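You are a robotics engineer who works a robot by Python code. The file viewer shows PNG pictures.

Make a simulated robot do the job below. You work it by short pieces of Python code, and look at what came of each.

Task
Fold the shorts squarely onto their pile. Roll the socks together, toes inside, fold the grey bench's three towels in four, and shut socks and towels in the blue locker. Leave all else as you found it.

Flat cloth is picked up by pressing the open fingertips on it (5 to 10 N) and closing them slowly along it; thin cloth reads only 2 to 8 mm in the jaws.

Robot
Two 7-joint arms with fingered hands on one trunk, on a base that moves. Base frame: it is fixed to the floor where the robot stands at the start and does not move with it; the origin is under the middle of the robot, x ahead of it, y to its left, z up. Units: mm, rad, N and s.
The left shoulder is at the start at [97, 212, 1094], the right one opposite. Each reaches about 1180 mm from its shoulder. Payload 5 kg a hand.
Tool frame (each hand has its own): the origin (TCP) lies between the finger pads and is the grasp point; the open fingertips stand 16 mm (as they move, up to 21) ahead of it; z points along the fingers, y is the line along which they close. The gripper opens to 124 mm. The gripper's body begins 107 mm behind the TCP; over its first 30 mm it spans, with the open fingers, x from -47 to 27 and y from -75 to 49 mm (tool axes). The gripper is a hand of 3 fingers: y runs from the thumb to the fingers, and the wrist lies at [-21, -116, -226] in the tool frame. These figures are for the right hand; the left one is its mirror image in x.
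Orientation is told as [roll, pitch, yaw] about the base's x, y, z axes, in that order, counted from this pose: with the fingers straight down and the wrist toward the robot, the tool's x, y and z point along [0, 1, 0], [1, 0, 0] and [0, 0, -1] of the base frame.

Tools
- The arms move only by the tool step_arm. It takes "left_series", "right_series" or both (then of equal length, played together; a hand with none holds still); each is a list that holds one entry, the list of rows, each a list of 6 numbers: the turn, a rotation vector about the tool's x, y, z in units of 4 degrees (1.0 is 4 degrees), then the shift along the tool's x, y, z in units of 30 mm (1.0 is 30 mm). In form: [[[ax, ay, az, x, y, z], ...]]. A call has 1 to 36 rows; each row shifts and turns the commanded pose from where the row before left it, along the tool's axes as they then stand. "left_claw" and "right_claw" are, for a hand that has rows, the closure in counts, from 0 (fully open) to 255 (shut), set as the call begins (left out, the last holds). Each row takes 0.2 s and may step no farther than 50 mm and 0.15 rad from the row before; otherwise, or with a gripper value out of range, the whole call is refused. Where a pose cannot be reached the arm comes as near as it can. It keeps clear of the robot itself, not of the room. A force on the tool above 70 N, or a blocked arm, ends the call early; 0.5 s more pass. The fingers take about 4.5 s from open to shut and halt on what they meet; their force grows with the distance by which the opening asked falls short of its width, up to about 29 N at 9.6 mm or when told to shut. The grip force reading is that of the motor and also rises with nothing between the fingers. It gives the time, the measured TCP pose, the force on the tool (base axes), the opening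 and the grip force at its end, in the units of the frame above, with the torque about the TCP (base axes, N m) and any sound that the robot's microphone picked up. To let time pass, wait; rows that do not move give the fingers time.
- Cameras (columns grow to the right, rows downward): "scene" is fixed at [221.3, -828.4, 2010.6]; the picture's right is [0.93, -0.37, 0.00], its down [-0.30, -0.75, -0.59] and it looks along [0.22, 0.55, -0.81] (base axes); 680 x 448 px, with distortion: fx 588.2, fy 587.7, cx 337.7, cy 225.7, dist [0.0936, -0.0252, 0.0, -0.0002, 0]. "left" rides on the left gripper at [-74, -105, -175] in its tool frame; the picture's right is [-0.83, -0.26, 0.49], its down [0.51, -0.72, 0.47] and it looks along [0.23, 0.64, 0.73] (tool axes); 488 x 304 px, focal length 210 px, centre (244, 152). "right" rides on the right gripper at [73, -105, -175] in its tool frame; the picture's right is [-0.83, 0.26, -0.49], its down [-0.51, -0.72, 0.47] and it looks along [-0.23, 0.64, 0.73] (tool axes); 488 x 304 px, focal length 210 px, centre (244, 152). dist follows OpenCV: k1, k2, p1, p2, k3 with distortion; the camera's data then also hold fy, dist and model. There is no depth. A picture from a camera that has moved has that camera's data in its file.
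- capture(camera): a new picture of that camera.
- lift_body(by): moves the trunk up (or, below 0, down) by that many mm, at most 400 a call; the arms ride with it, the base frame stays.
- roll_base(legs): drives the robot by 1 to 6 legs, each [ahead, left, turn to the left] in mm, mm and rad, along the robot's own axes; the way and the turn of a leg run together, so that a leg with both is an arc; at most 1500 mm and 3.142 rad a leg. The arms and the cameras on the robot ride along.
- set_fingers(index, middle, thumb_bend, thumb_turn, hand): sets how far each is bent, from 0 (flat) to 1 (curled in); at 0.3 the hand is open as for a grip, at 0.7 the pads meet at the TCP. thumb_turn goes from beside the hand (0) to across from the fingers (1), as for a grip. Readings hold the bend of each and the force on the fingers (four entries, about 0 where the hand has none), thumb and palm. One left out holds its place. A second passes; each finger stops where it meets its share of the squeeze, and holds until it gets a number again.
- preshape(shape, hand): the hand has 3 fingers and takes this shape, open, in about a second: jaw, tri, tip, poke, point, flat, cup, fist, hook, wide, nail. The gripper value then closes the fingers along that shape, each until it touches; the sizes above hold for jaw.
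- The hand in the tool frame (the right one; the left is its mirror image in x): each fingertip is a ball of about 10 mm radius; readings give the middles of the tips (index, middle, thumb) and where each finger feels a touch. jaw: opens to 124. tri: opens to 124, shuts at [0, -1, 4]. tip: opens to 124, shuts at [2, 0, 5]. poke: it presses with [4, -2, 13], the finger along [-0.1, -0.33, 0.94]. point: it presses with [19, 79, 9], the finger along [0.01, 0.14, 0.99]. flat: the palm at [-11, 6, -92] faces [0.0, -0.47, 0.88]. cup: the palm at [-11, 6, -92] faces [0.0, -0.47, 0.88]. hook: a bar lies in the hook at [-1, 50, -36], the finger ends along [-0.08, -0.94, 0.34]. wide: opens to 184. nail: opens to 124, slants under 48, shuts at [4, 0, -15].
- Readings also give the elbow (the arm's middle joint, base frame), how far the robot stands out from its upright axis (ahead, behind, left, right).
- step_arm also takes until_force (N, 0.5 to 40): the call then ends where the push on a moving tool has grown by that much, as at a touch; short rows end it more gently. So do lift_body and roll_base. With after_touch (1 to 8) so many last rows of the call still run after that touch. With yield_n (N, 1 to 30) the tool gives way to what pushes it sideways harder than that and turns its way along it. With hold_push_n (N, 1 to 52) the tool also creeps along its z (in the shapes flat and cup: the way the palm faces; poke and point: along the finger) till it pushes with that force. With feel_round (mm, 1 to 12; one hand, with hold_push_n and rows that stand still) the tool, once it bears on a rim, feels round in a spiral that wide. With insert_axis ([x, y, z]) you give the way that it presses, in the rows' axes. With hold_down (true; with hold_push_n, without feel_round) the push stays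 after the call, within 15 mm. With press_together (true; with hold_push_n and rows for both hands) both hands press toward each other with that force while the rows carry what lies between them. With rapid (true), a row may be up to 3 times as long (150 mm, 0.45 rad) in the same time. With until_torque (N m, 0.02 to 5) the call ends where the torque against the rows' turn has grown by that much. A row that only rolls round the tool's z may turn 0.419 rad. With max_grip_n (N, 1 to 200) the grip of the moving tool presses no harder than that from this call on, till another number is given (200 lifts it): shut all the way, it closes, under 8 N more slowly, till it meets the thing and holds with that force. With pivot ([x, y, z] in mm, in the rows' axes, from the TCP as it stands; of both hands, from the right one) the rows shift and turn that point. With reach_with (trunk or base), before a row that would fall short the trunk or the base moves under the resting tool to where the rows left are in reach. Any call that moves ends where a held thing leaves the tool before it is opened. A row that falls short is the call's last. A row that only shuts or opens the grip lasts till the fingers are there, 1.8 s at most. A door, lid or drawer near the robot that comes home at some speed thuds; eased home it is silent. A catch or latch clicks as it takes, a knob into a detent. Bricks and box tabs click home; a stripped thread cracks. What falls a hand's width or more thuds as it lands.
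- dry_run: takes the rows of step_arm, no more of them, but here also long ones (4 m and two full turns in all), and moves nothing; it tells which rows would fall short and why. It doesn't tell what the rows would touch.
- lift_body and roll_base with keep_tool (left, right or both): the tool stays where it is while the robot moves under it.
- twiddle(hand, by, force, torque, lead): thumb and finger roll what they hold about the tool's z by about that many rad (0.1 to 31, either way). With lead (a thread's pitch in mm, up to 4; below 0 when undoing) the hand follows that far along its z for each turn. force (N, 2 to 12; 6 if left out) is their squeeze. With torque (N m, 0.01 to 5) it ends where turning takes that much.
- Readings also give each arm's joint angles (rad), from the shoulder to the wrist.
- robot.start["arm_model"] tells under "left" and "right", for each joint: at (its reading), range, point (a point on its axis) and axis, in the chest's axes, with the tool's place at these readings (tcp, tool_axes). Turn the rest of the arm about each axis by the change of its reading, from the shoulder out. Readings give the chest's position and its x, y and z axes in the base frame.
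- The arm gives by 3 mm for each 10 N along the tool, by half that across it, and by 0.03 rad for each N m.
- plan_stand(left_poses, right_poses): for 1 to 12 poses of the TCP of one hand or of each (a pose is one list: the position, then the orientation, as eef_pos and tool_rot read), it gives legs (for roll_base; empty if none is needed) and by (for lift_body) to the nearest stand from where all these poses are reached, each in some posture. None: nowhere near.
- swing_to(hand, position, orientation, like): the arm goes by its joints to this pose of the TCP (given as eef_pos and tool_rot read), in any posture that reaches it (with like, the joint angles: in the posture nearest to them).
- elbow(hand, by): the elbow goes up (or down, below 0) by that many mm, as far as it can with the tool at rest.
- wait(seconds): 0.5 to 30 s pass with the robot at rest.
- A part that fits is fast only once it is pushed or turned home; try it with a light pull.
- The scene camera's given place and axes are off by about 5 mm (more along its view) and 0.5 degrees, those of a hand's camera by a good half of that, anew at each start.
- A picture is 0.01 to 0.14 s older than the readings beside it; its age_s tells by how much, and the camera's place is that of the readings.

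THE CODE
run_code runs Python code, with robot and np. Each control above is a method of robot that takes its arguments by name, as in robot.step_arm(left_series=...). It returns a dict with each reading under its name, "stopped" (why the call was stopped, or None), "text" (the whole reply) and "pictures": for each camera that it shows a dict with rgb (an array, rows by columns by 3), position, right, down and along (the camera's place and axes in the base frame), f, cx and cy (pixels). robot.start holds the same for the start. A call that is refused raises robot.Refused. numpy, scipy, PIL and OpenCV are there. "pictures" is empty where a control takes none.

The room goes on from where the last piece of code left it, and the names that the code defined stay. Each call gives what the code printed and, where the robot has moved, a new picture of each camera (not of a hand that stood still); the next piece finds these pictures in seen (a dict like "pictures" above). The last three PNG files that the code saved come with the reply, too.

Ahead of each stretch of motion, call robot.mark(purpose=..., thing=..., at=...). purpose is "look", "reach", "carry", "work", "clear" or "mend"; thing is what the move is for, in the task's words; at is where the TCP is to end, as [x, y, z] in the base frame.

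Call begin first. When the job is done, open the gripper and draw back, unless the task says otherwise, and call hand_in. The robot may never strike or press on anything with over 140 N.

Request:
begin()

```text
The code runs in /workdir/runs/start0.
time: 0.0
left_eef_pos: [679.4, -136.6, 1221.9]
left_tool_rot: [0.0, 0.002, 0.0]
left_ft_force: [0.0, 0.0, 0.0]
left_ft_torque: [0.0, 0.0, 0.0]
left_width: 123.8
left_gripper_force: 0.1
left_shape: jaw
left_bend: [0.3, 0.3, 0.3, 0.97]
left_finger forces: [0.1, 0.0, 0.0, 0.0, 0.0, 0.1]
left_fingertips: [[-8.6, 70.9, 4.3], [16.2, 72.5, 4.8], [-0.5, -71.7, 2.4]]
left_joint angles: [2.674, 0.269, -1.361, 1.672, 1.426, -1.749, 1.374]
left_elbow: [511.7, 305.1, 1317.0]
right_eef_pos: [469.8, -512.0, 1175.4]
right_tool_rot: [0.002, 0.0, -0.006]
right_ft_force: [0.0, 0.0, 0.0]
right_ft_torque: [0.0, 0.0, 0.0]
right_width: 123.6
right_gripper_force: 0.0
right_shape: jaw
right_bend: [0.3, 0.3, 0.3, 0.97]
right_finger forces: [0.1, 0.1, 0.0, 0.0, 0.0, 0.0]
right_fingertips: [[8.4, 71.4, 3.8], [-16.7, 72.0, 4.8], [0.4, -71.7, 1.4]]
right_joint angles: [-0.599, 1.452, 2.056, 2.121, 1.698, -1.714, 0.454]
right_elbow: [67.9, -691.0, 1101.1]
trunk travel left (down, up): [-283.0, 281.0]
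robot x, y, heading: [5.2, -1.3, -0.002]
stands out: [780.0, 300.0, 380.0, 770.0]
chest position: [81.3, -0.0, 1105.3]
chest axes: [[0.8112, 0.0001, -0.5848], [-0.0001, 1.0, 0.0], [0.5848, 0.0001, 0.8112]]
at 0 s; pictures: scene, right, left
```

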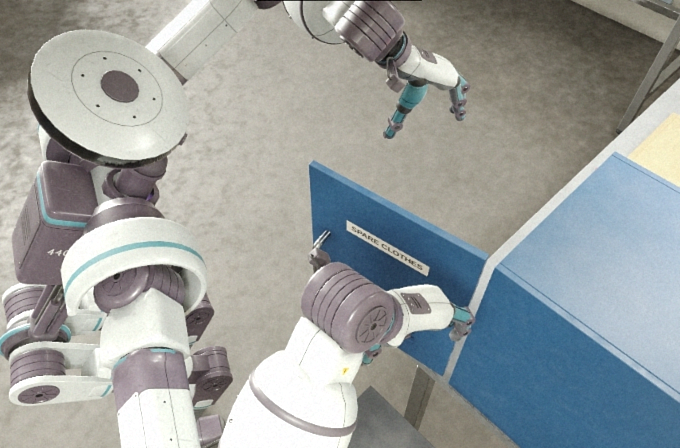

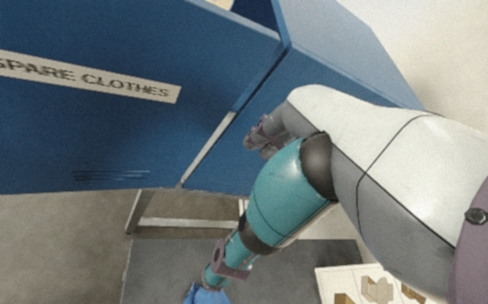

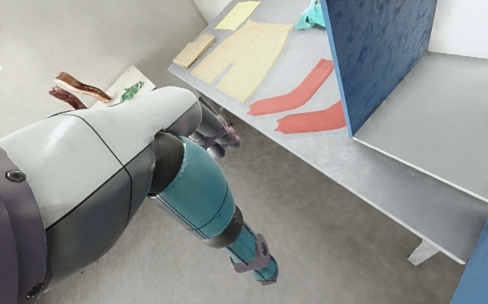

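```python
import numpy as np, cv2, os, json
from PIL import Image
print(os.getcwd(), os.listdir('.'))
s=robot.start
for k,v in s.items():
    if k=='pictures':
        for c,p in v.items():
            print(c,{kk:(vv if kk!='rgb' else vv.shape) for kk,vv in p.items()})
    elif k!='text': print(k,v)
for c,p in s['pictures'].items():
    im=Image.fromarray(p['rgb']); im=im.resize((im.width*3 if c!='scene' else im.width*2,im.height*3 if c!='scene' else im.height*2),Image.LANCZOS); im.save(f'{c}_big.png')
print([m for m in dir(robot) if not m.startswith('_')])
```

```text
/workdir/runs/start0 ['now.json', '.link', '.new', '.mark', '.shown', 'printed.txt', 'pics']
stopped None
time 0.0
left_eef_pos [679.4, -136.6, 1221.9]
left_tool_rot [0.0, 0.002, 0.0]
left_ft_force [0.0, 0.0, 0.0]
left_ft_torque [0.0, 0.0, 0.0]
left_width 123.8
left_gripper_force 0.1
left_shape jaw
left_bend [0.3, 0.3, 0.3, 0.97]
left_finger forces [0.1, 0.0, 0.0, 0.0, 0.0, 0.1]
left_fingertips [[-8.6, 70.9, 4.3], [16.2, 72.5, 4.8], [-0.5, -71.7, 2.4]]
left_joint angles [2.674, 0.269, -1.361, 1.672, 1.426, -1.749, 1.374]
left_elbow [511.7, 305.1, 1317.0]
right_eef_pos [469.8, -512.0, 1175.4]
right_tool_rot [0.002, 0.0, -0.006]
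right_ft_force [0.0, 0.0, 0.0]
right_ft_torque [0.0, 0.0, 0.0]
right_width 123.6
right_gripper_force 0.0
right_shape jaw
right_bend [0.3, 0.3, 0.3, 0.97]
right_finger forces [0.1, 0.1, 0.0, 0.0, 0.0, 0.0]
right_fingertips [[8.4, 71.4, 3.8], [-16.7, 72.0, 4.8], [0.4, -71.7, 1.4]]
right_joint angles [-0.599, 1.452, 2.056, 2.121, 1.698, -1.714, 0.454]
right_elbow [67.9, -691.0, 1101.1]
trunk travel left (down, up) [-283.0, 281.0]
robot x, y, heading [5.2, -1.3, -0.002]
stands out [780.0, 300.0, 380.0, 770.0]
chest position [81.3, -0.0, 1105.3]
chest axes [[0.8112, 0.0001, -0.5848], [-0.0001, 1.0, 0.0], [0.5848, 0.0001, 0.8112]]
scene {'position': array([ 221.3, -828.4, 2010.6]), 'right': array([ 0.929 , -0.3702,  0.    ]), 'down': array([-0.2987, -0.7497, -0.5905]), 'along': array([ 0.2186,  0.5486, -0.807 ]), 'f': 588.2, 'cx': 337.7, 'cy': 225.7, 'fy': 587.7, 'dist': array([ 0.0936, -0.0252,  0.    , -0.0002,  0.    ]), 'model': 'radial', 'age_s': 0.027, 'rgb': (448, 680, 3)}
right {'position': array([ 365. , -438.1, 1350.4]), 'right': array([ 0.2573, -0.8316,  0.4923]), 'down': array([-0.7235, -0.5035, -0.4723]), 'along': array([ 0.6407, -0.2346, -0.7311]), 'f': 209.7, 'cx': 244.0, 'cy': 152.0, 'age_s': 0.028, 'rgb': (304, 488, 3)}
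left {'position': array([ 574.5, -209.9, 1397.6]), 'right': array([-0.2617, -0.8301, -0.4924]), 'down': array([-0.7222,  0.5069, -0.4705]), 'along': array([ 0.6402,  0.2324, -0.7323]), 'f': 209.7, 'cx': 244.0, 'cy': 152.0, 'age_s': 0.026, 'rgb': (304, 488, 3)}
arm_model {'left': {'at': [2.67419, 0.26808, -1.36223, 1.6715, 1.42611, -1.74934, 1.3734], 'range': [[-1.15192, 2.96706], [-0.40143, 2.56563], [-2.56563, 2.56563], [0.03491, 2.51327], [-2.86234, 2.86234], [-2.00713, 2.00713], [-3.00197, 3.00197]], 'point': [[20.0, 127.9, 0.0], [20.0, 211.7, 0.0], [82.3, 249.7, 123.5], [225.4, 304.6, 423.5], [224.9, 174.2, 488.8], [191.5, -115.6, 559.9], [244.0, -115.6, 543.5]], 'axis': [[0.0, -1.0, 0.0], [-0.8927, 0.0, 0.4506], [-0.4345, -0.2649, -0.8608], [0.8981, -0.1997, -0.3918], [0.1114, 0.9652, -0.2365], [-0.2915, -0.1958, -0.9363], [-0.9547, -0.0009, 0.2975]], 'slides': [False, False, False, False, False, False, False], 'tcp': [417.1, -136.7, 444.3], 'tool_axes': [[-0.0008, 1.0, 0.0005], [0.8121, 0.0003, 0.5835], [0.5835, 0.0009, -0.8121]]}, 'right': {'at': [-0.59778, 1.45211, 2.056, 2.12075, 1.69838, -1.71461, 0.45344], 'range': [[-1.15192, 2.96706], [-0.40143, 2.56563], [-2.56563, 2.56563], [0.03491, 2.51327], [-2.86234, 2.86234], [-2.00713, 2.00713], [-3.00197, 3.00197]], 'point': [[20.0, -128.0, 0.0], [20.0, -211.7, 0.0], [10.4, -354.2, -14.1], [-8.0, -690.5, -11.4], [10.0, -662.2, 130.5], [48.4, -533.1, 399.0], [100.9, -533.3, 382.7]], 'axis': [[0.0, -1.0, 0.0], [-0.8266, 0.0, 0.5628], [-0.0667, -0.993, -0.0979], [-0.9918, 0.0552, 0.115], [0.1276, 0.4297, 0.8939], [0.1263, -0.901, 0.4151], [0.9553, -0.0022, -0.2956]], 'slides': [False, False, False, False, False, False, False], 'tcp': [274.3, -512.2, 283.9], 'tool_axes': [[0.0035, 1.0, 0.0037], [0.811, -0.005, 0.5851],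 [0.5851, 0.001, -0.811]]}}
['Refused', 'start']
at 0 s; pictures: scene_big.png, right_big.png, left_big.png
```

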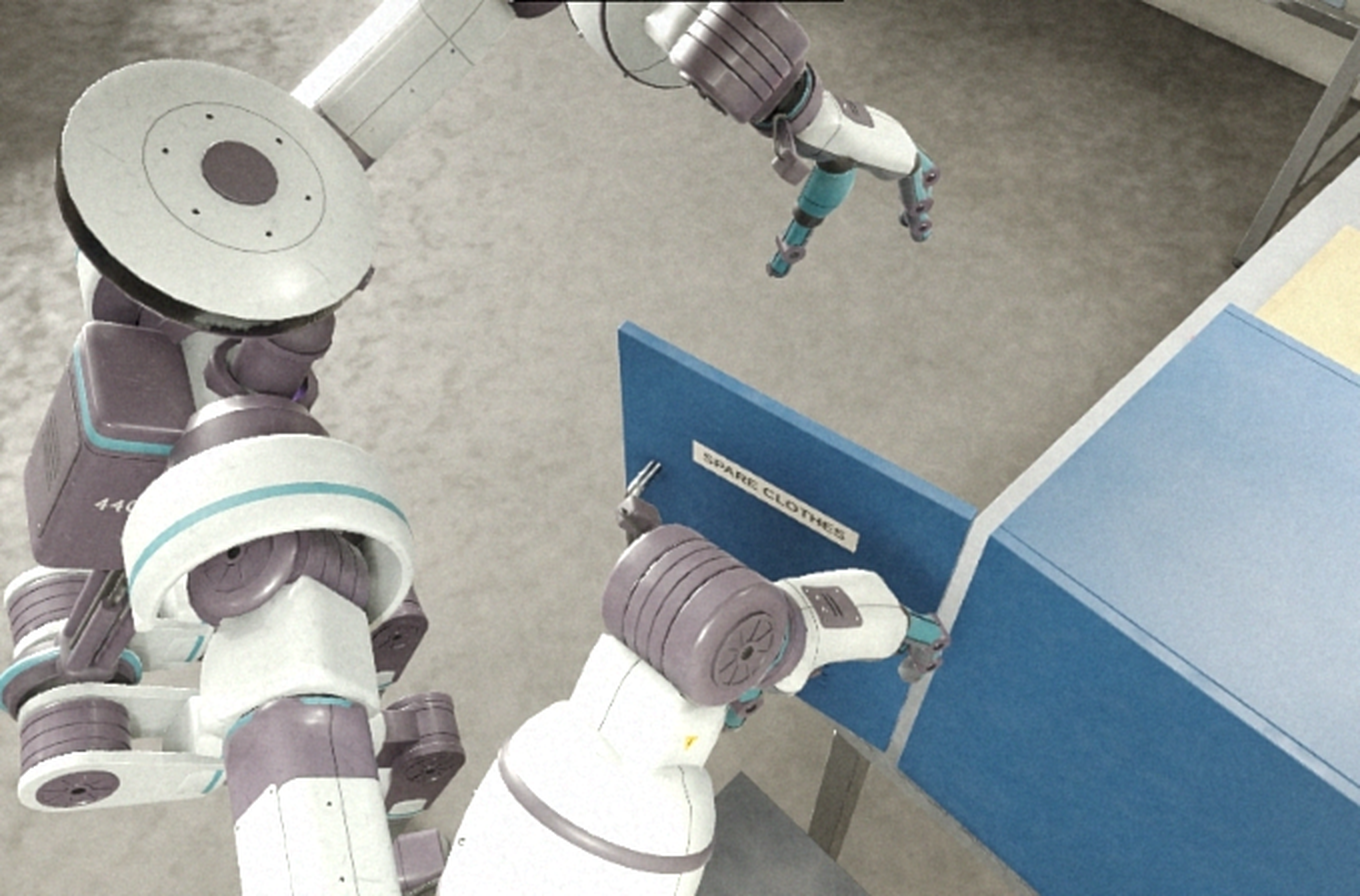

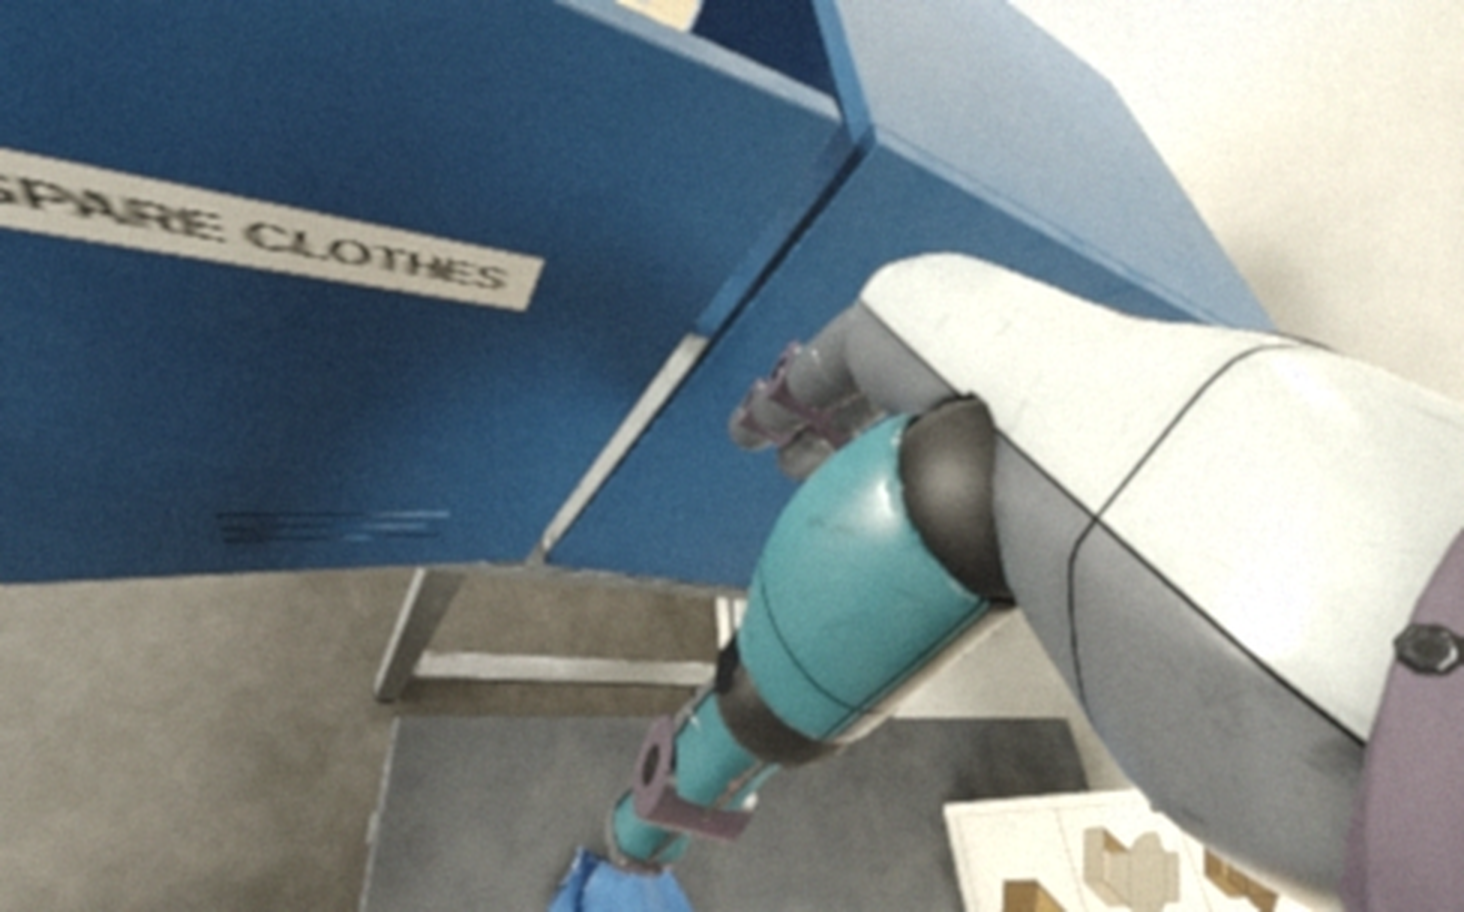

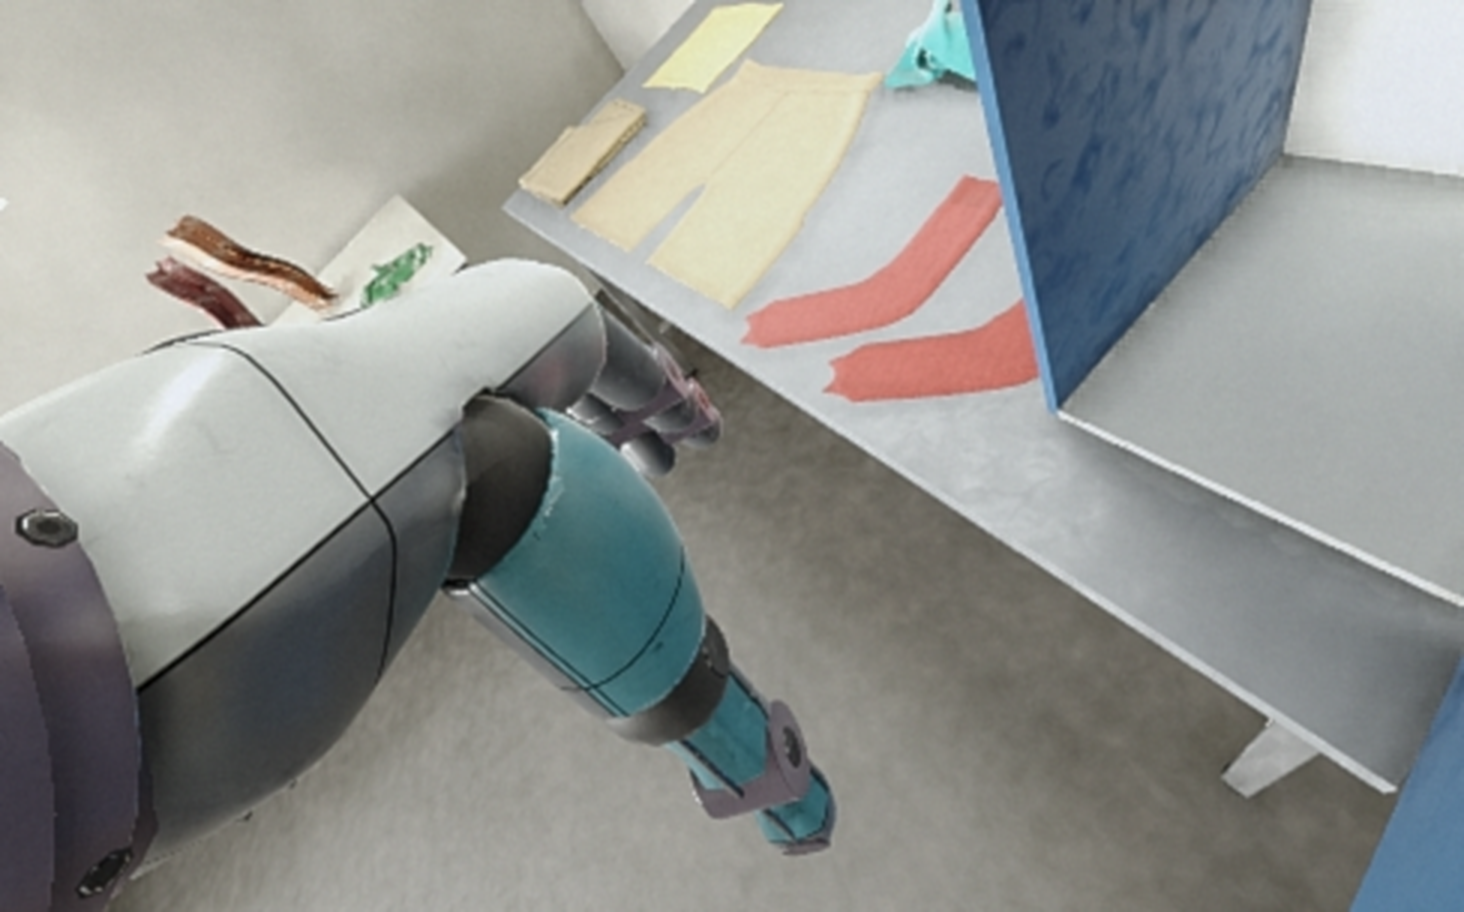

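```python
from scipy.spatial.transform import Rotation as Rot
np.set_printoptions(precision=1,suppress=True)
def ray(p,u,v):
    fy=p.get('fy',p['f'])
    x=(u-p['cx'])/p['f']; y=(v-p['cy'])/fy
    if 'dist' in p and p['dist'] is not None:
        K=np.array([[p['f'],0,p['cx']],[0,fy,p['cy']],[0,0,1]])
        x,y=cv2.undistortPoints(np.array([[[u,v]]],float),K,np.array(p['dist'],float))[0,0]
    d=x*np.array(p['right'])+y*np.array(p['down'])+np.array(p['along'])
    return np.array(p['position'],float),d/np.linalg.norm(d)
def onz(p,u,v,z):
    o,d=ray(p,u,v); return o+d*(z-o[2])/d[2]
def onplane(p,u,v,ax,val):
    o,d=ray(p,u,v); return o+d*(val-o[ax])/d[ax]
def proj(p,P):
    P=np.atleast_2d(np.array(P,float))-np.array(p['position'])
    c=np.stack([P@p['right'],P@p['down'],P@p['along']],1)
    x=c[:,0]/c[:,2];y=c[:,1]/c[:,2]
    if 'dist' in p and p['dist'] is not None:
        k1,k2,p1,p2,k3=p['dist']; r2=x*x+y*y; f=1+k1*r2+k2*r2**2+k3*r2**3
        x,y=x*f+2*p1*x*y+p2*(r2+2*x*x), y*f+p1*(r2+2*y*y)+2*p2*x*y
    return np.stack([x*p['f']+p['cx'],y*p.get('fy',p['f'])+p['cy']],1)
def tri(*obs):
    A=np.zeros((3,3));b=np.zeros(3);rs=[]
    for p,u,v in obs:
        o,d=ray(p,u,v);M=np.eye(3)-np.outer(d,d);A+=M;b+=M@o;rs.append((o,M))
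    X=np.linalg.solve(A,b)
    return X,[round(float(np.linalg.norm(M@(X-o))),1) for o,M in rs]
P0=s['pictures'];S,L,R=P0['scene'],P0['left'],P0['right']
# locker top front right corner
print('top front right',tri((S,990/2,535/2),(R,868/3,138/3)))
print('bottom front right',tri((S,900/2,768/2),(R,548/3,560/3)))
print('label corner',tri((S,858/2,535/2),(R,543/3,260/3)),tri((S,855/2,552/2),(R,527/3,310/3)))
for z in (700,750,800):
    print(z,[onz(L,u/3,v/3,z) for u,v in [(503,208),(1392,790),(1058,411),(1285,155),(735,306),(650,262),(575,218),(745,62),(882,75)]])
    print('  scene',[onz(S,u/2,v/2,z) for u,v in [(1350,228),(1256,313),(1360,157),(975,515),(900,768)]])
```

```text
top front right (array([ 614.9, -476.1, 1259.3]), [0.5, 0.5])
bottom front right (array([ 614.7, -481. ,  811.3]), [2.3, 2.3])
label corner (array([ 558.5, -395.6, 1171.2]), [0.4, 0.4]) (array([ 559.2, -396.1, 1142.2]), [1.4, 1.4])
700 [array([2510.6,  425.4,  700. ]), array([ 566.2, -381.8,  700. ]), array([ 981.3, -381.1,  700. ]), array([1135.3, -758.9,  700. ]), array([1483.6,  -89.3,  700. ]), array([1770.9,   35.9,  700. ]), array([2157.1,  190.8,  700. ]), array([2268. , -369.1,  700. ]), array([1828.5, -546.5,  700. ])]
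  scene [array([1707.6,   74.4,  700. ]), array([1466.4,  -19.4,  700. ]), array([1831.5,  202. ,  700. ]), array([ 905.3, -180.6,  700. ]), array([ 648.8, -449.9,  700. ])]
750 [array([2371.8,  379.8,  750. ]), array([ 566.8, -369.5,  750. ]), array([ 952.2, -368.8,  750. ]), array([1095.1, -719.6,  750. ]), array([1418.4,  -98. ,  750. ]), array([1685.2,   18.3,  750. ]), array([2043.7,  162.1,  750. ]), array([2146.6, -357.7,  750. ]), array([1738.6, -522.4,  750. ])]
  scene [array([1650.9,   39.9,  750. ]), array([1418.9,  -50.3,  750. ]), array([1770.1,  162.7,  750. ]), array([ 879.2, -205.3,  750. ]), array([ 632.5, -464.3,  750. ])]
800 [array([2233. ,  334.3,  800. ]), array([ 567.4, -357.2,  800. ]), array([ 923. , -356.5,  800. ]), array([1054.9, -680.2,  800. ]), array([1353.2, -106.6,  800. ]), array([1599.4,    0.7,  800. ]), array([1930.2,  133.3,  800. ]), array([2025.2, -346.3,  800. ]), array([1648.7, -498.3,  800. ])]
  scene [array([1594.2,    5.5,  800. ]), array([1371.4,  -81.1,  800. ]), array([1708.6,  123.4,  800. ]), array([ 853.1, -230.1,  800. ]), array([ 616.2, -478.7,  800. ])]
at 0 s; pictures: none, as the robot has not moved
```

```python
print(tri((S,1350/2,228/2),(L,650/3,262/3)))
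TH=np.radians(22.5)
def topdown(p,z,x0,x1,y0,y1,res=2.0,grid=100,frame=None,name=None):
    # frame: (origin, ex, ey); picture right = +x of frame, up=+y
    xs=np.arange(x0,x1,res); ys=np.arange(y1,y0,-res)
    X,Y=np.meshgrid(xs,ys)
    if frame is None: o,ex,ey=np.zeros(2),np.array([1,0.]),np.array([0,1.])
    else: o,ex,ey=frame
    W=o+X[...,None]*ex+Y[...,None]*ey
    P=np.concatenate([W,np.full(X.shape+(1,),z)],-1).reshape(-1,3)
    uv=proj(p,P).reshape(X.shape+(2,)).astype(np.float32)
    dep=((P-p['position'])@p['along']).reshape(X.shape)
    rr=np.linalg.norm(P-p['position'],axis=1).reshape(X.shape)
    uv[(dep<0.3*rr)]=-100
    im=cv2.remap(p['rgb'],uv[...,0],uv[...,1],cv2.INTER_CUBIC)
    im=np.ascontiguousarray(im)
    if grid:
        ov=im.copy()
        for gx in np.arange(np.ceil(x0/grid)*grid,x1,grid):
            c=int(round((gx-x0)/res)); cv2.line(ov,(c,0),(c,im.shape[0]),(0,0,0),1)
        for gy in np.arange(np.ceil(y0/grid)*grid,y1,grid):
            r=int(round((y1-gy)/res)); cv2.line(ov,(0,r),(im.shape[1],r),(0,0,0),1)
        im=cv2.addWeighted(ov,0.22,im,0.78,0)
        for gx in np.arange(np.ceil(x0/grid)*grid,x1,grid):
            c=int(round((gx-x0)/res)); cv2.putText(im,str(int(gx)),(c+2,12),cv2.FONT_HERSHEY_SIMPLEX,0.38,(255,0,0),1)
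        for gy in np.arange(np.ceil(y0/grid)*grid,y1,grid):
            r=int(round((y1-gy)/res)); cv2.putText(im,str(int(gy)),(2,r-2),cv2.FONT_HERSHEY_SIMPLEX,0.38,(255,0,0),1)
    if name: Image.fromarray(im).save(name)
    return im
topdown(L,803,300,3000,-1200,1200,2.5,200,name='a.png')
topdown(S,803,-400,2200,-1200,1200,2.5,200,name='b.png')
topdown(R,450,-200,1800,-1600,400,2.5,200,name='c.png')
```

```text
(array([1580.7,   -2.9,  811.4]), [0.5, 0.5])
at 0 s; pictures: a.png, b.png, c.png
```

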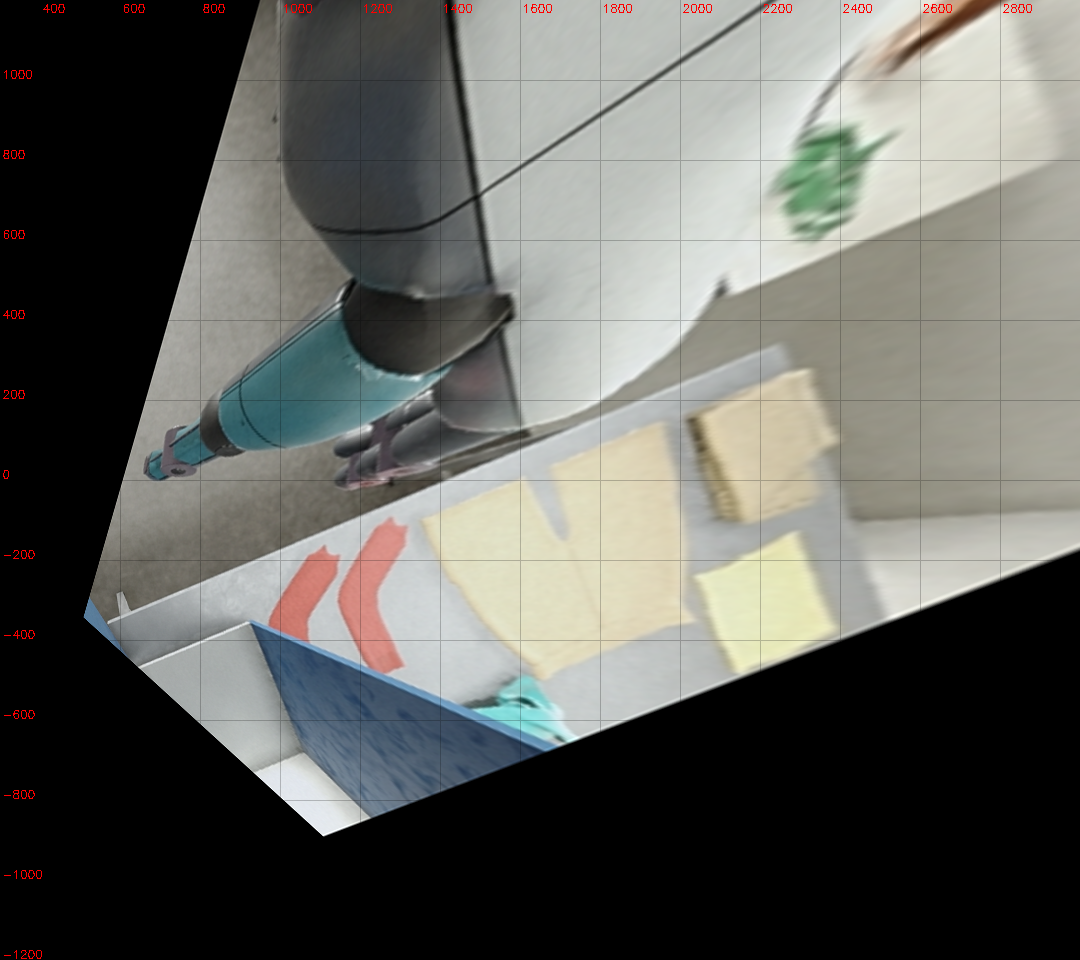

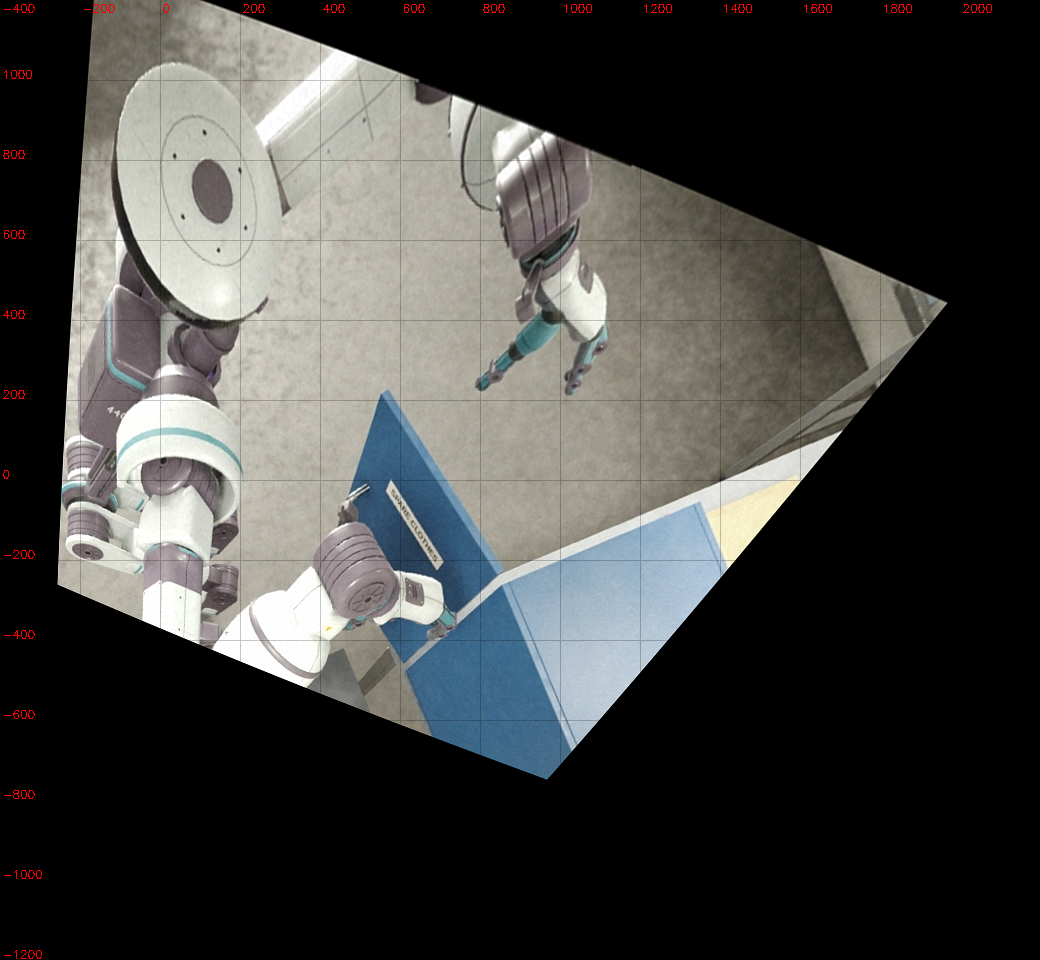

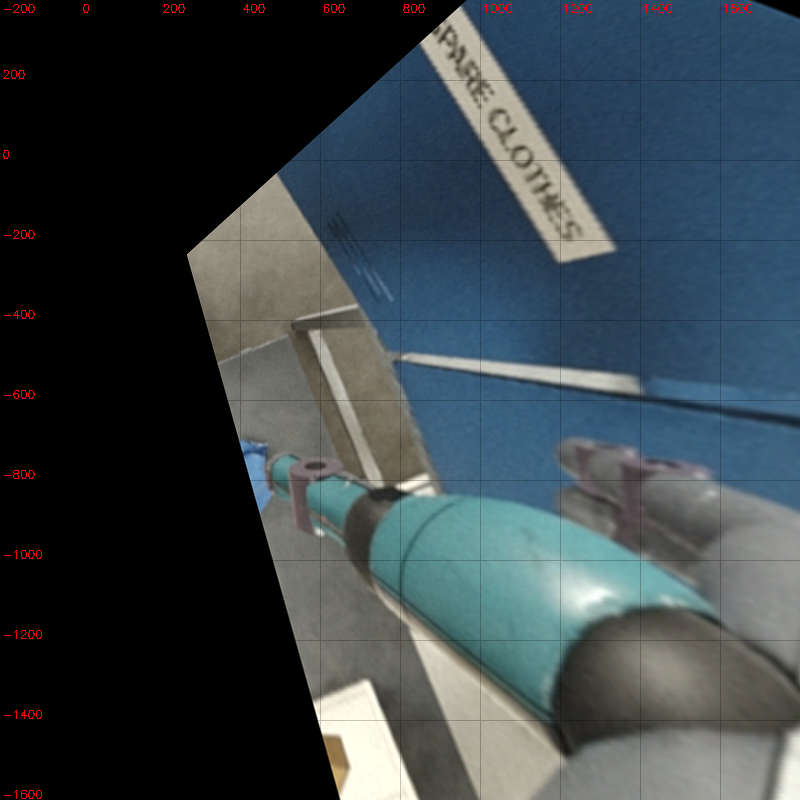

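```python
print('bench corner',tri((S,742/2,772/2),(R,397/3,717/3)))
print('door top outer',onz(S,620/2,329/2,1259),onz(S,627/2,321/2,1259),'hinge',onz(S,977/2,512/2,1259),onz(S,972/2,521/2,1259))
print('locker top FL',onz(S,1229/2,304/2,1259))
print('table leg foot far',onz(S,1238/2,265/2,0),'near',onz(R,385/3,700/3,0),onz(L,1235/3,788/3,0))
topdown(S,0,-1200,3000,-1000,2600,4,200,name='b.png')
AM=s['arm_model']
def fk(hand,q,chest_p,chest_ax):
    m=AM[hand]; Rm=np.eye(3); t=np.zeros(3); pts=[]
    for i in range(7):
        p=np.array(m['point'][i]);a=np.array(m['axis'][i]);a=a/np.linalg.norm(a)
        pts.append(Rm@p+t)
        Ri=Rot.from_rotvec(a*(q[i]-m['at'][i])).as_matrix()
        t=t+Rm@(p-Ri@p); Rm=Rm@Ri
    tcp=Rm@np.array(m['tcp'])+t; Ax=Rm@np.array(m['tool_axes']).T
    C=np.array(chest_ax).T; cp=np.array(chest_p)
    return [C@p+cp for p in pts],C@tcp+cp,C@Ax
for h in ('left','right'):
    pts,t,A=fk(h,s[h+'_joint angles'],s['chest position'],s['chest axes']);print(np.array(pts),t,np.round(A,2))
print(open('now.json').read()[:1500]); print(os.listdir('pics'))
```

```text
bench corner (array([ 450.1, -438.3,  849. ]), [0.7, 0.7])
door top outer [ 428.9 -179.2 1259. ] [ 437.7 -172.8 1259. ] hinge [ 616.3 -455.1 1259. ] [ 608.7 -460.8 1259. ]
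locker top FL [ 921.4 -347.4 1259. ]
table leg foot far [2189.3  553.5    0. ] near [ 613.4 -405.3    0. ] [ 625.2 -376.5    0. ]
[[  97.5  127.9 1093.6]
 [  97.5  211.7 1093.6]
 [ 220.2  249.8 1157.3]
 [ 511.7  305.1 1316.9]
 [ 549.5  174.8 1370.4]
 [ 563.9 -114.9 1447.9]
 [ 597.  -115.  1404. ]] [ 679.4 -136.4 1222.3] [[-0.  1. -0.]
 [ 1.  0. -0.]
 [-0. -0. -1.]]
[[  97.5 -128.  1093.6]
 [  97.5 -211.7 1093.6]
 [  81.5 -354.2 1087.8]
 [  68.2 -690.5 1100.7]
 [ 165.9 -662.2 1205.2]
 [ 354.3 -533.  1400.3]
 [ 387.3 -533.2 1356.4]] [ 470.1 -512.1 1174.8] [[ 0.  1. -0.]
 [ 1. -0.  0.]
 [ 0. -0. -1.]]
{"scene": "pics/001_scene", "right": "pics/001_right", "left": "pics/001_left"}
['001_scene.png', '001_right.png', '000_scene.png', '000_left.json', '001_right.json', '000_left.png', '000_scene.json', '000_right.png', '001_left.png', '001_left.json', '001_scene.json', '000_right.json']
at 0 s; pictures: b.png
```

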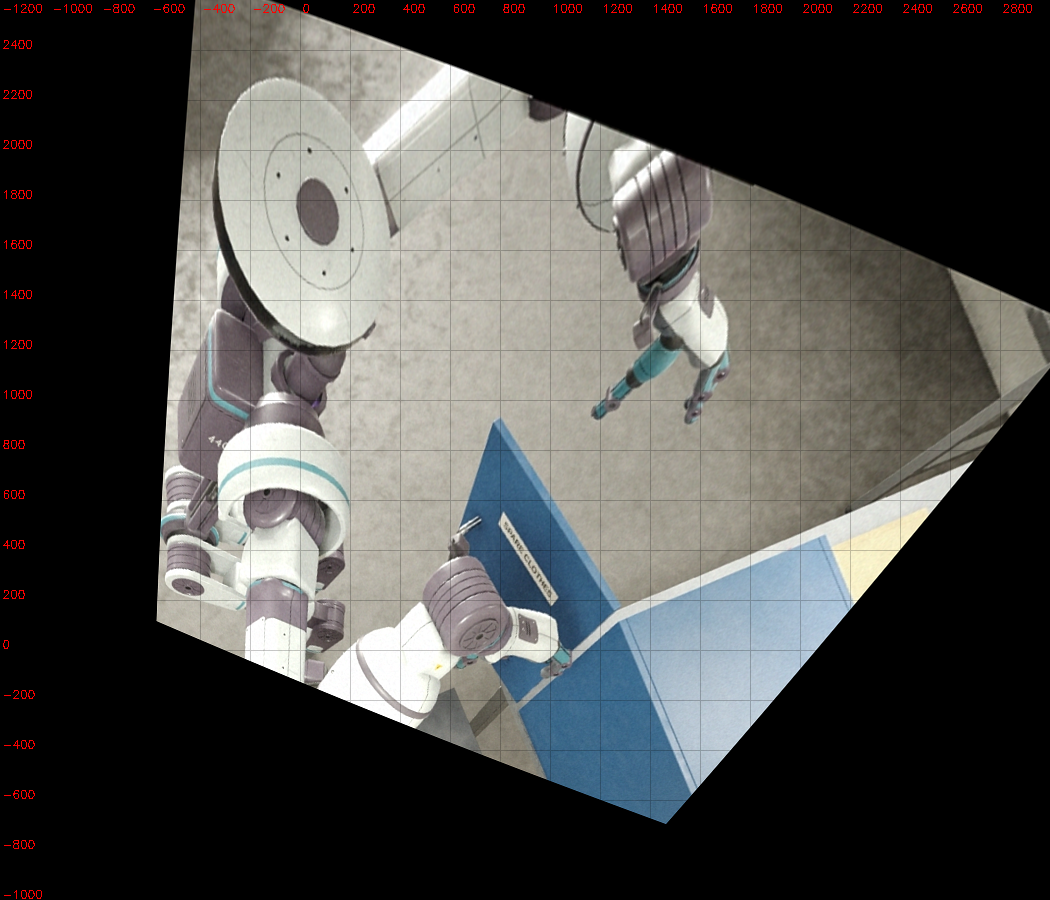

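```python
def st(r,keys=None):
    out=[]
    for k,v in r.items():
        if k in('pictures','text'): continue
        if keys is None or any(kk in k for kk in keys): out.append(f'{k}: {v}')
    print('\n'.join(out))
robot.mark(purpose='reach',thing='shorts',at=[1650,-50,1400])
r=robot.lift_body(by=200); print(r['text'])
```

```text
time: 3.1
left_eef_pos: [680.6, -136.3, 1419.8]
left_tool_rot: [0.004, 0.001, 0.0]
left_ft_force: [-0.1, 0.1, -0.2]
left_ft_torque: [0.0, -0.01, 0.01]
left_width: 123.8
left_gripper_force: 0.2
left_shape: jaw
left_bend: [0.3, 0.3, 0.3, 0.97]
left_finger forces: [0.1, 0.0, 0.1, 0.1, 0.0, 0.0]
left_fingertips: [[-8.6, 70.9, 4.3], [16.2, 72.5, 4.8], [-0.5, -71.7, 2.4]]
left_joint angles: [2.145, 0.147, -1.018, 1.578, 1.073, -2.007, 1.189]
left_elbow: [522.9, 251.0, 1401.0]
right_eef_pos: [470.3, -512.6, 1373.0]
right_tool_rot: [0.005, 0.005, -0.002]
right_ft_force: [-0.2, 0.0, -0.1]
right_ft_torque: [0.01, -0.02, 0.0]
right_width: 123.6
right_gripper_force: 0.0
right_shape: jaw
right_bend: [0.3, 0.3, 0.3, 0.97]
right_finger forces: [0.0, 0.0, 0.0, 0.0, 0.0, 0.1]
right_fingertips: [[8.4, 71.4, 3.8], [-16.7, 72.0, 4.8], [0.4, -71.7, 1.4]]
right_joint angles: [0.093, 1.517, 1.11, 2.061, 1.628, -1.74, 0.454]
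right_elbow: [74.0, -690.9, 1294.1]
trunk travel left (down, up): [-483.0, 81.0]
robot x, y, heading: [5.1, -1.3, -0.002]
stands out: [780.0, 260.0, 340.0, 770.0]
chest position: [38.9, -0.0, 1300.0]
chest axes: [[0.9266, 0.0001, -0.376], [-0.0001, 1.0, 0.0], [0.376, 0.0, 0.9266]]
at 3 s; pictures: scene, right, left
```

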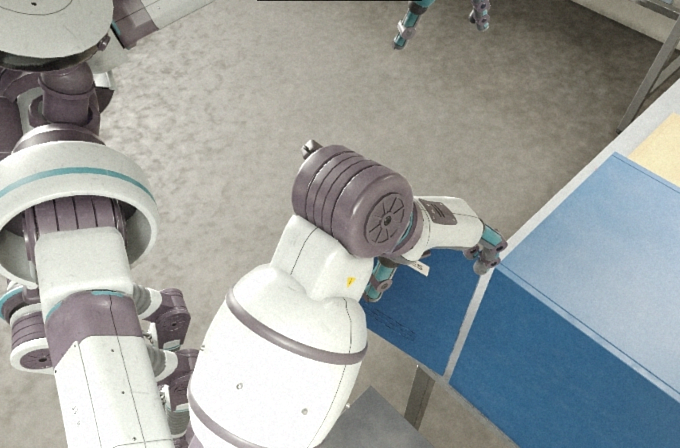

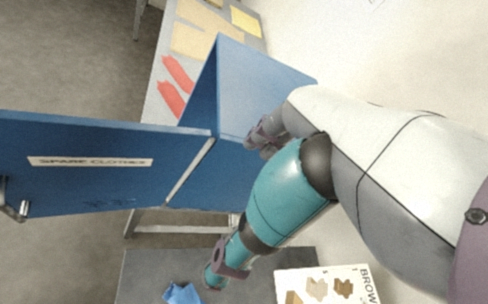

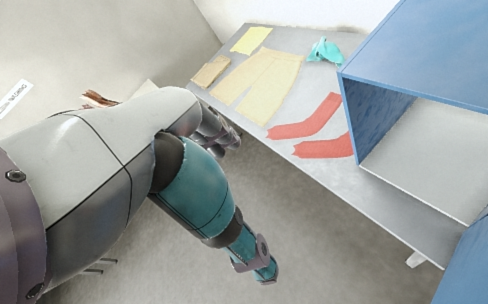

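```python
def big(p,name,k=3,box=None):
    im=Image.fromarray(p['rgb'])
    if box: im=im.crop(box)
    im.resize((int(im.width*k),int(im.height*k)),Image.LANCZOS).save(name)
P1=dict(seen)
big(P1['right'],'a.png');big(P1['left'],'b.png')
print(P1['scene']['position'])
```

```text
[ 221.3 -828.4 2010.6]
at 3 s; pictures: a.png, b.png
```

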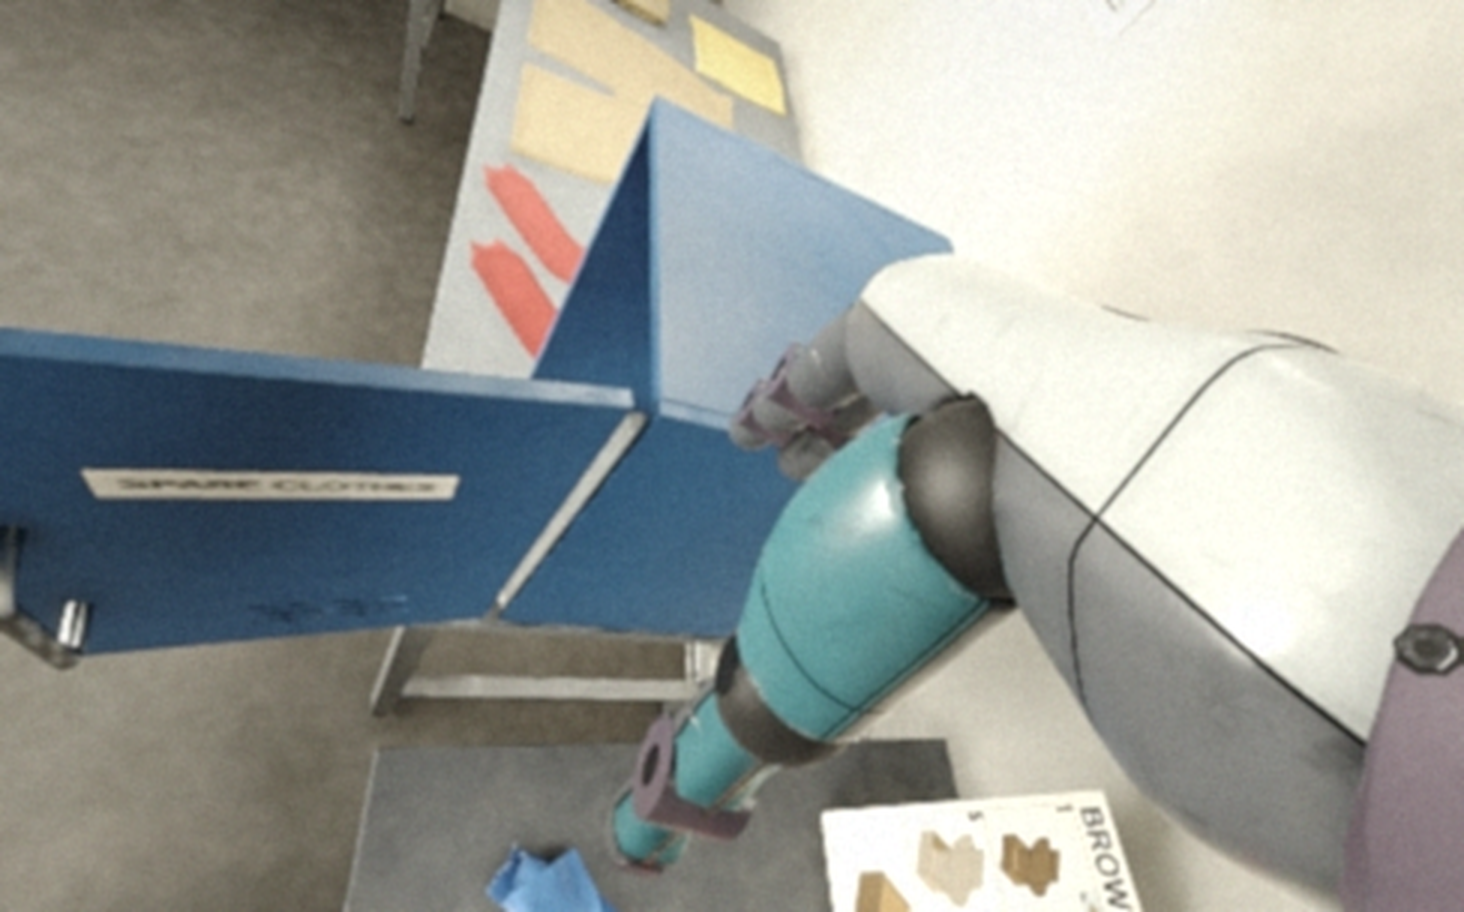

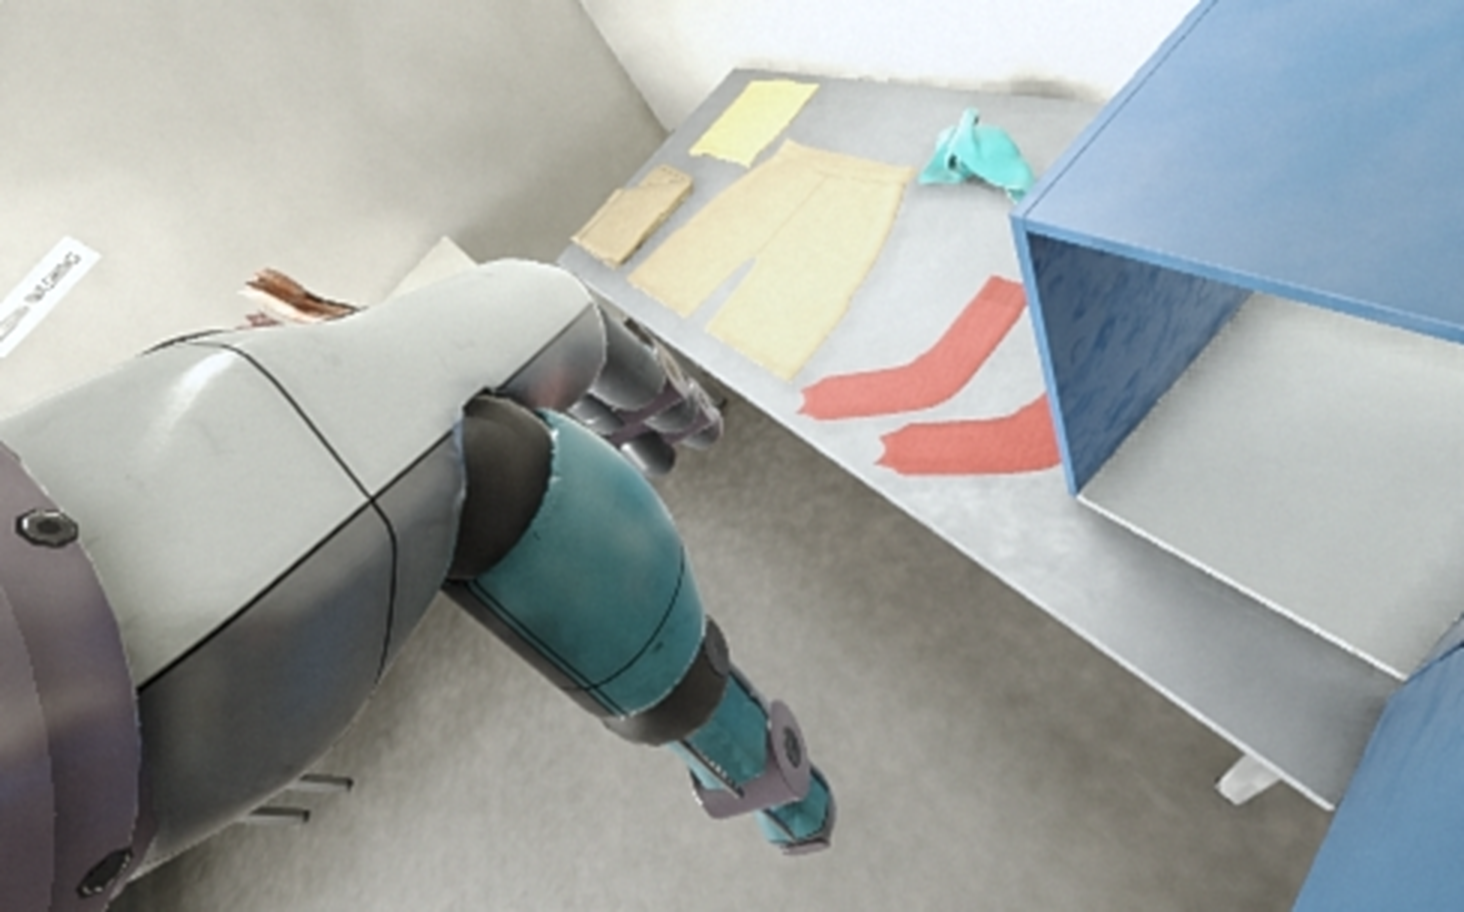

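```python
L1=P1['left'];R1=P1['right']
e1=onz(L1,1330/3,806/3,808);e2=onz(L1,558/3,259/3,808);print(e1,e2,np.degrees(np.arctan2(*(e2-e1)[[1,0]])))
HD=np.radians(-67.5)
O=np.array([567.,-357.]);EX=np.array([np.cos(HD),np.sin(HD)]);EY=np.array([-np.sin(HD),np.cos(HD)])
def T2B(p):
    p=np.array(p,float); b=O+p[0]*EX+p[1]*EY
    return np.array([*b,*p[2:]])
def B2T(p):
    p=np.array(p,float); d=p[:2]-O
    return np.array([d@EX,d@EY,*p[2:]])
def leg_to(cur,goal):
    # cur, goal: x,y,heading in base frame
    th=goal[2]-cur[2]; c,s_=np.cos(cur[2]),np.sin(cur[2])
    d=np.array([[c,s_],[-s_,c]])@(np.array(goal[:2])-np.array(cur[:2]))
    if abs(th)<1e-6: return [float(d[0]),float(d[1]),0.0]
    V=np.array([[np.sin(th),-(1-np.cos(th))],[1-np.cos(th),np.sin(th)]])/th
    a=np.linalg.solve(V,d); return [float(a[0]),float(a[1]),float(th)]
g=T2B([-650,-330]); lg=leg_to(r['robot x, y, heading'],[*g,HD]); print(g,lg)
robot.mark(purpose='reach',thing='shorts',at=[1650,-50,1400])
r=robot.roll_base(legs=[lg]); print(r['text'])
```

```text
[ 570.2 -355.7  808. ] [2228.2  324.2  808. ] 22.29667196504583
[ 13.4 117.2] [-62.62484245657401, 109.28849598764761, -1.1760972450961724]
time: 6.2
left_eef_pos: [158.4, -554.7, 1422.1]
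left_tool_rot: [0.005, 0.0, -1.152]
left_ft_force: [0.1, 0.2, 0.2]
left_ft_torque: [-0.01, 0.03, -0.03]
left_width: 123.8
left_gripper_force: 0.0
left_shape: jaw
left_bend: [0.3, 0.3, 0.3, 0.97]
left_finger forces: [0.0, 0.1, 0.0, 0.0, 0.0, 0.1]
left_fingertips: [[-8.6, 70.9, 4.3], [16.2, 72.5, 4.8], [-0.5, -71.7, 2.4]]
left_joint angles: [2.149, 0.145, -1.016, 1.578, 1.075, -2.009, 1.189]
left_elbow: [450.2, -254.9, 1401.9]
right_eef_pos: [-270.1, -516.0, 1375.6]
right_tool_rot: [0.007, -0.002, -1.153]
right_ft_force: [0.0, 0.2, 0.1]
right_ft_torque: [-0.03, 0.02, -0.02]
right_width: 123.6
right_gripper_force: 0.1
right_shape: jaw
right_bend: [0.3, 0.3, 0.3, 0.97]
right_finger forces: [0.0, 0.1, 0.1, 0.0, 0.0, 0.0]
right_fingertips: [[8.4, 71.4, 3.8], [-16.7, 72.0, 4.8], [0.4, -71.7, 1.4]]
right_joint angles: [0.094, 1.518, 1.114, 2.059, 1.63, -1.738, 0.454]
right_elbow: [-593.1, -229.2, 1293.9]
trunk travel left (down, up): [-482.0, 82.0]
robot x, y, heading: [9.6, 119.3, -1.15]
stands out: [780.0, 260.0, 340.0, 770.0]
chest position: [22.2, 85.9, 1300.0]
chest axes: [[0.3778, -0.8466, -0.3749], [0.9133, 0.4073, 0.0004], [0.1523, -0.3425, 0.9271]]
at 6 s; pictures: scene, right, left
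```

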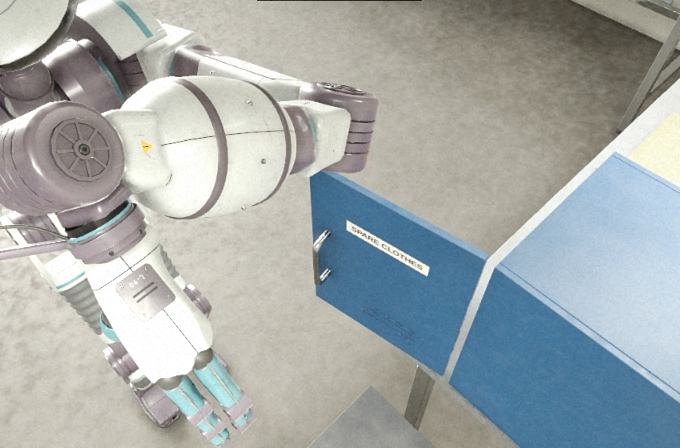

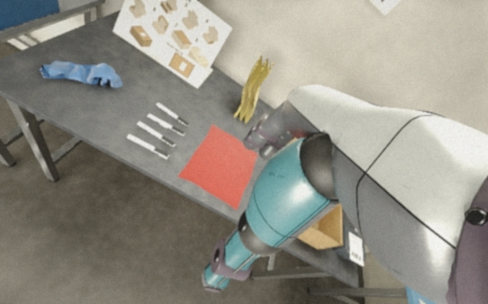

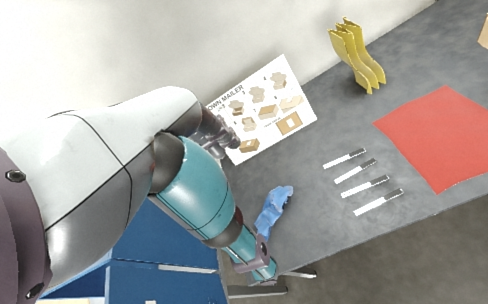

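```python
P2=dict(seen)
big(P2['right'],'a.png');big(P2['left'],'b.png')
FR=(O,-EY,EX) # picture right = -Y', up = X'
topdown(P2['left'],850,0,1800,-200,1000,1.5,100,frame=FR,name='c.png')
```

```text
at 6 s; pictures: a.png, b.png, c.png
```

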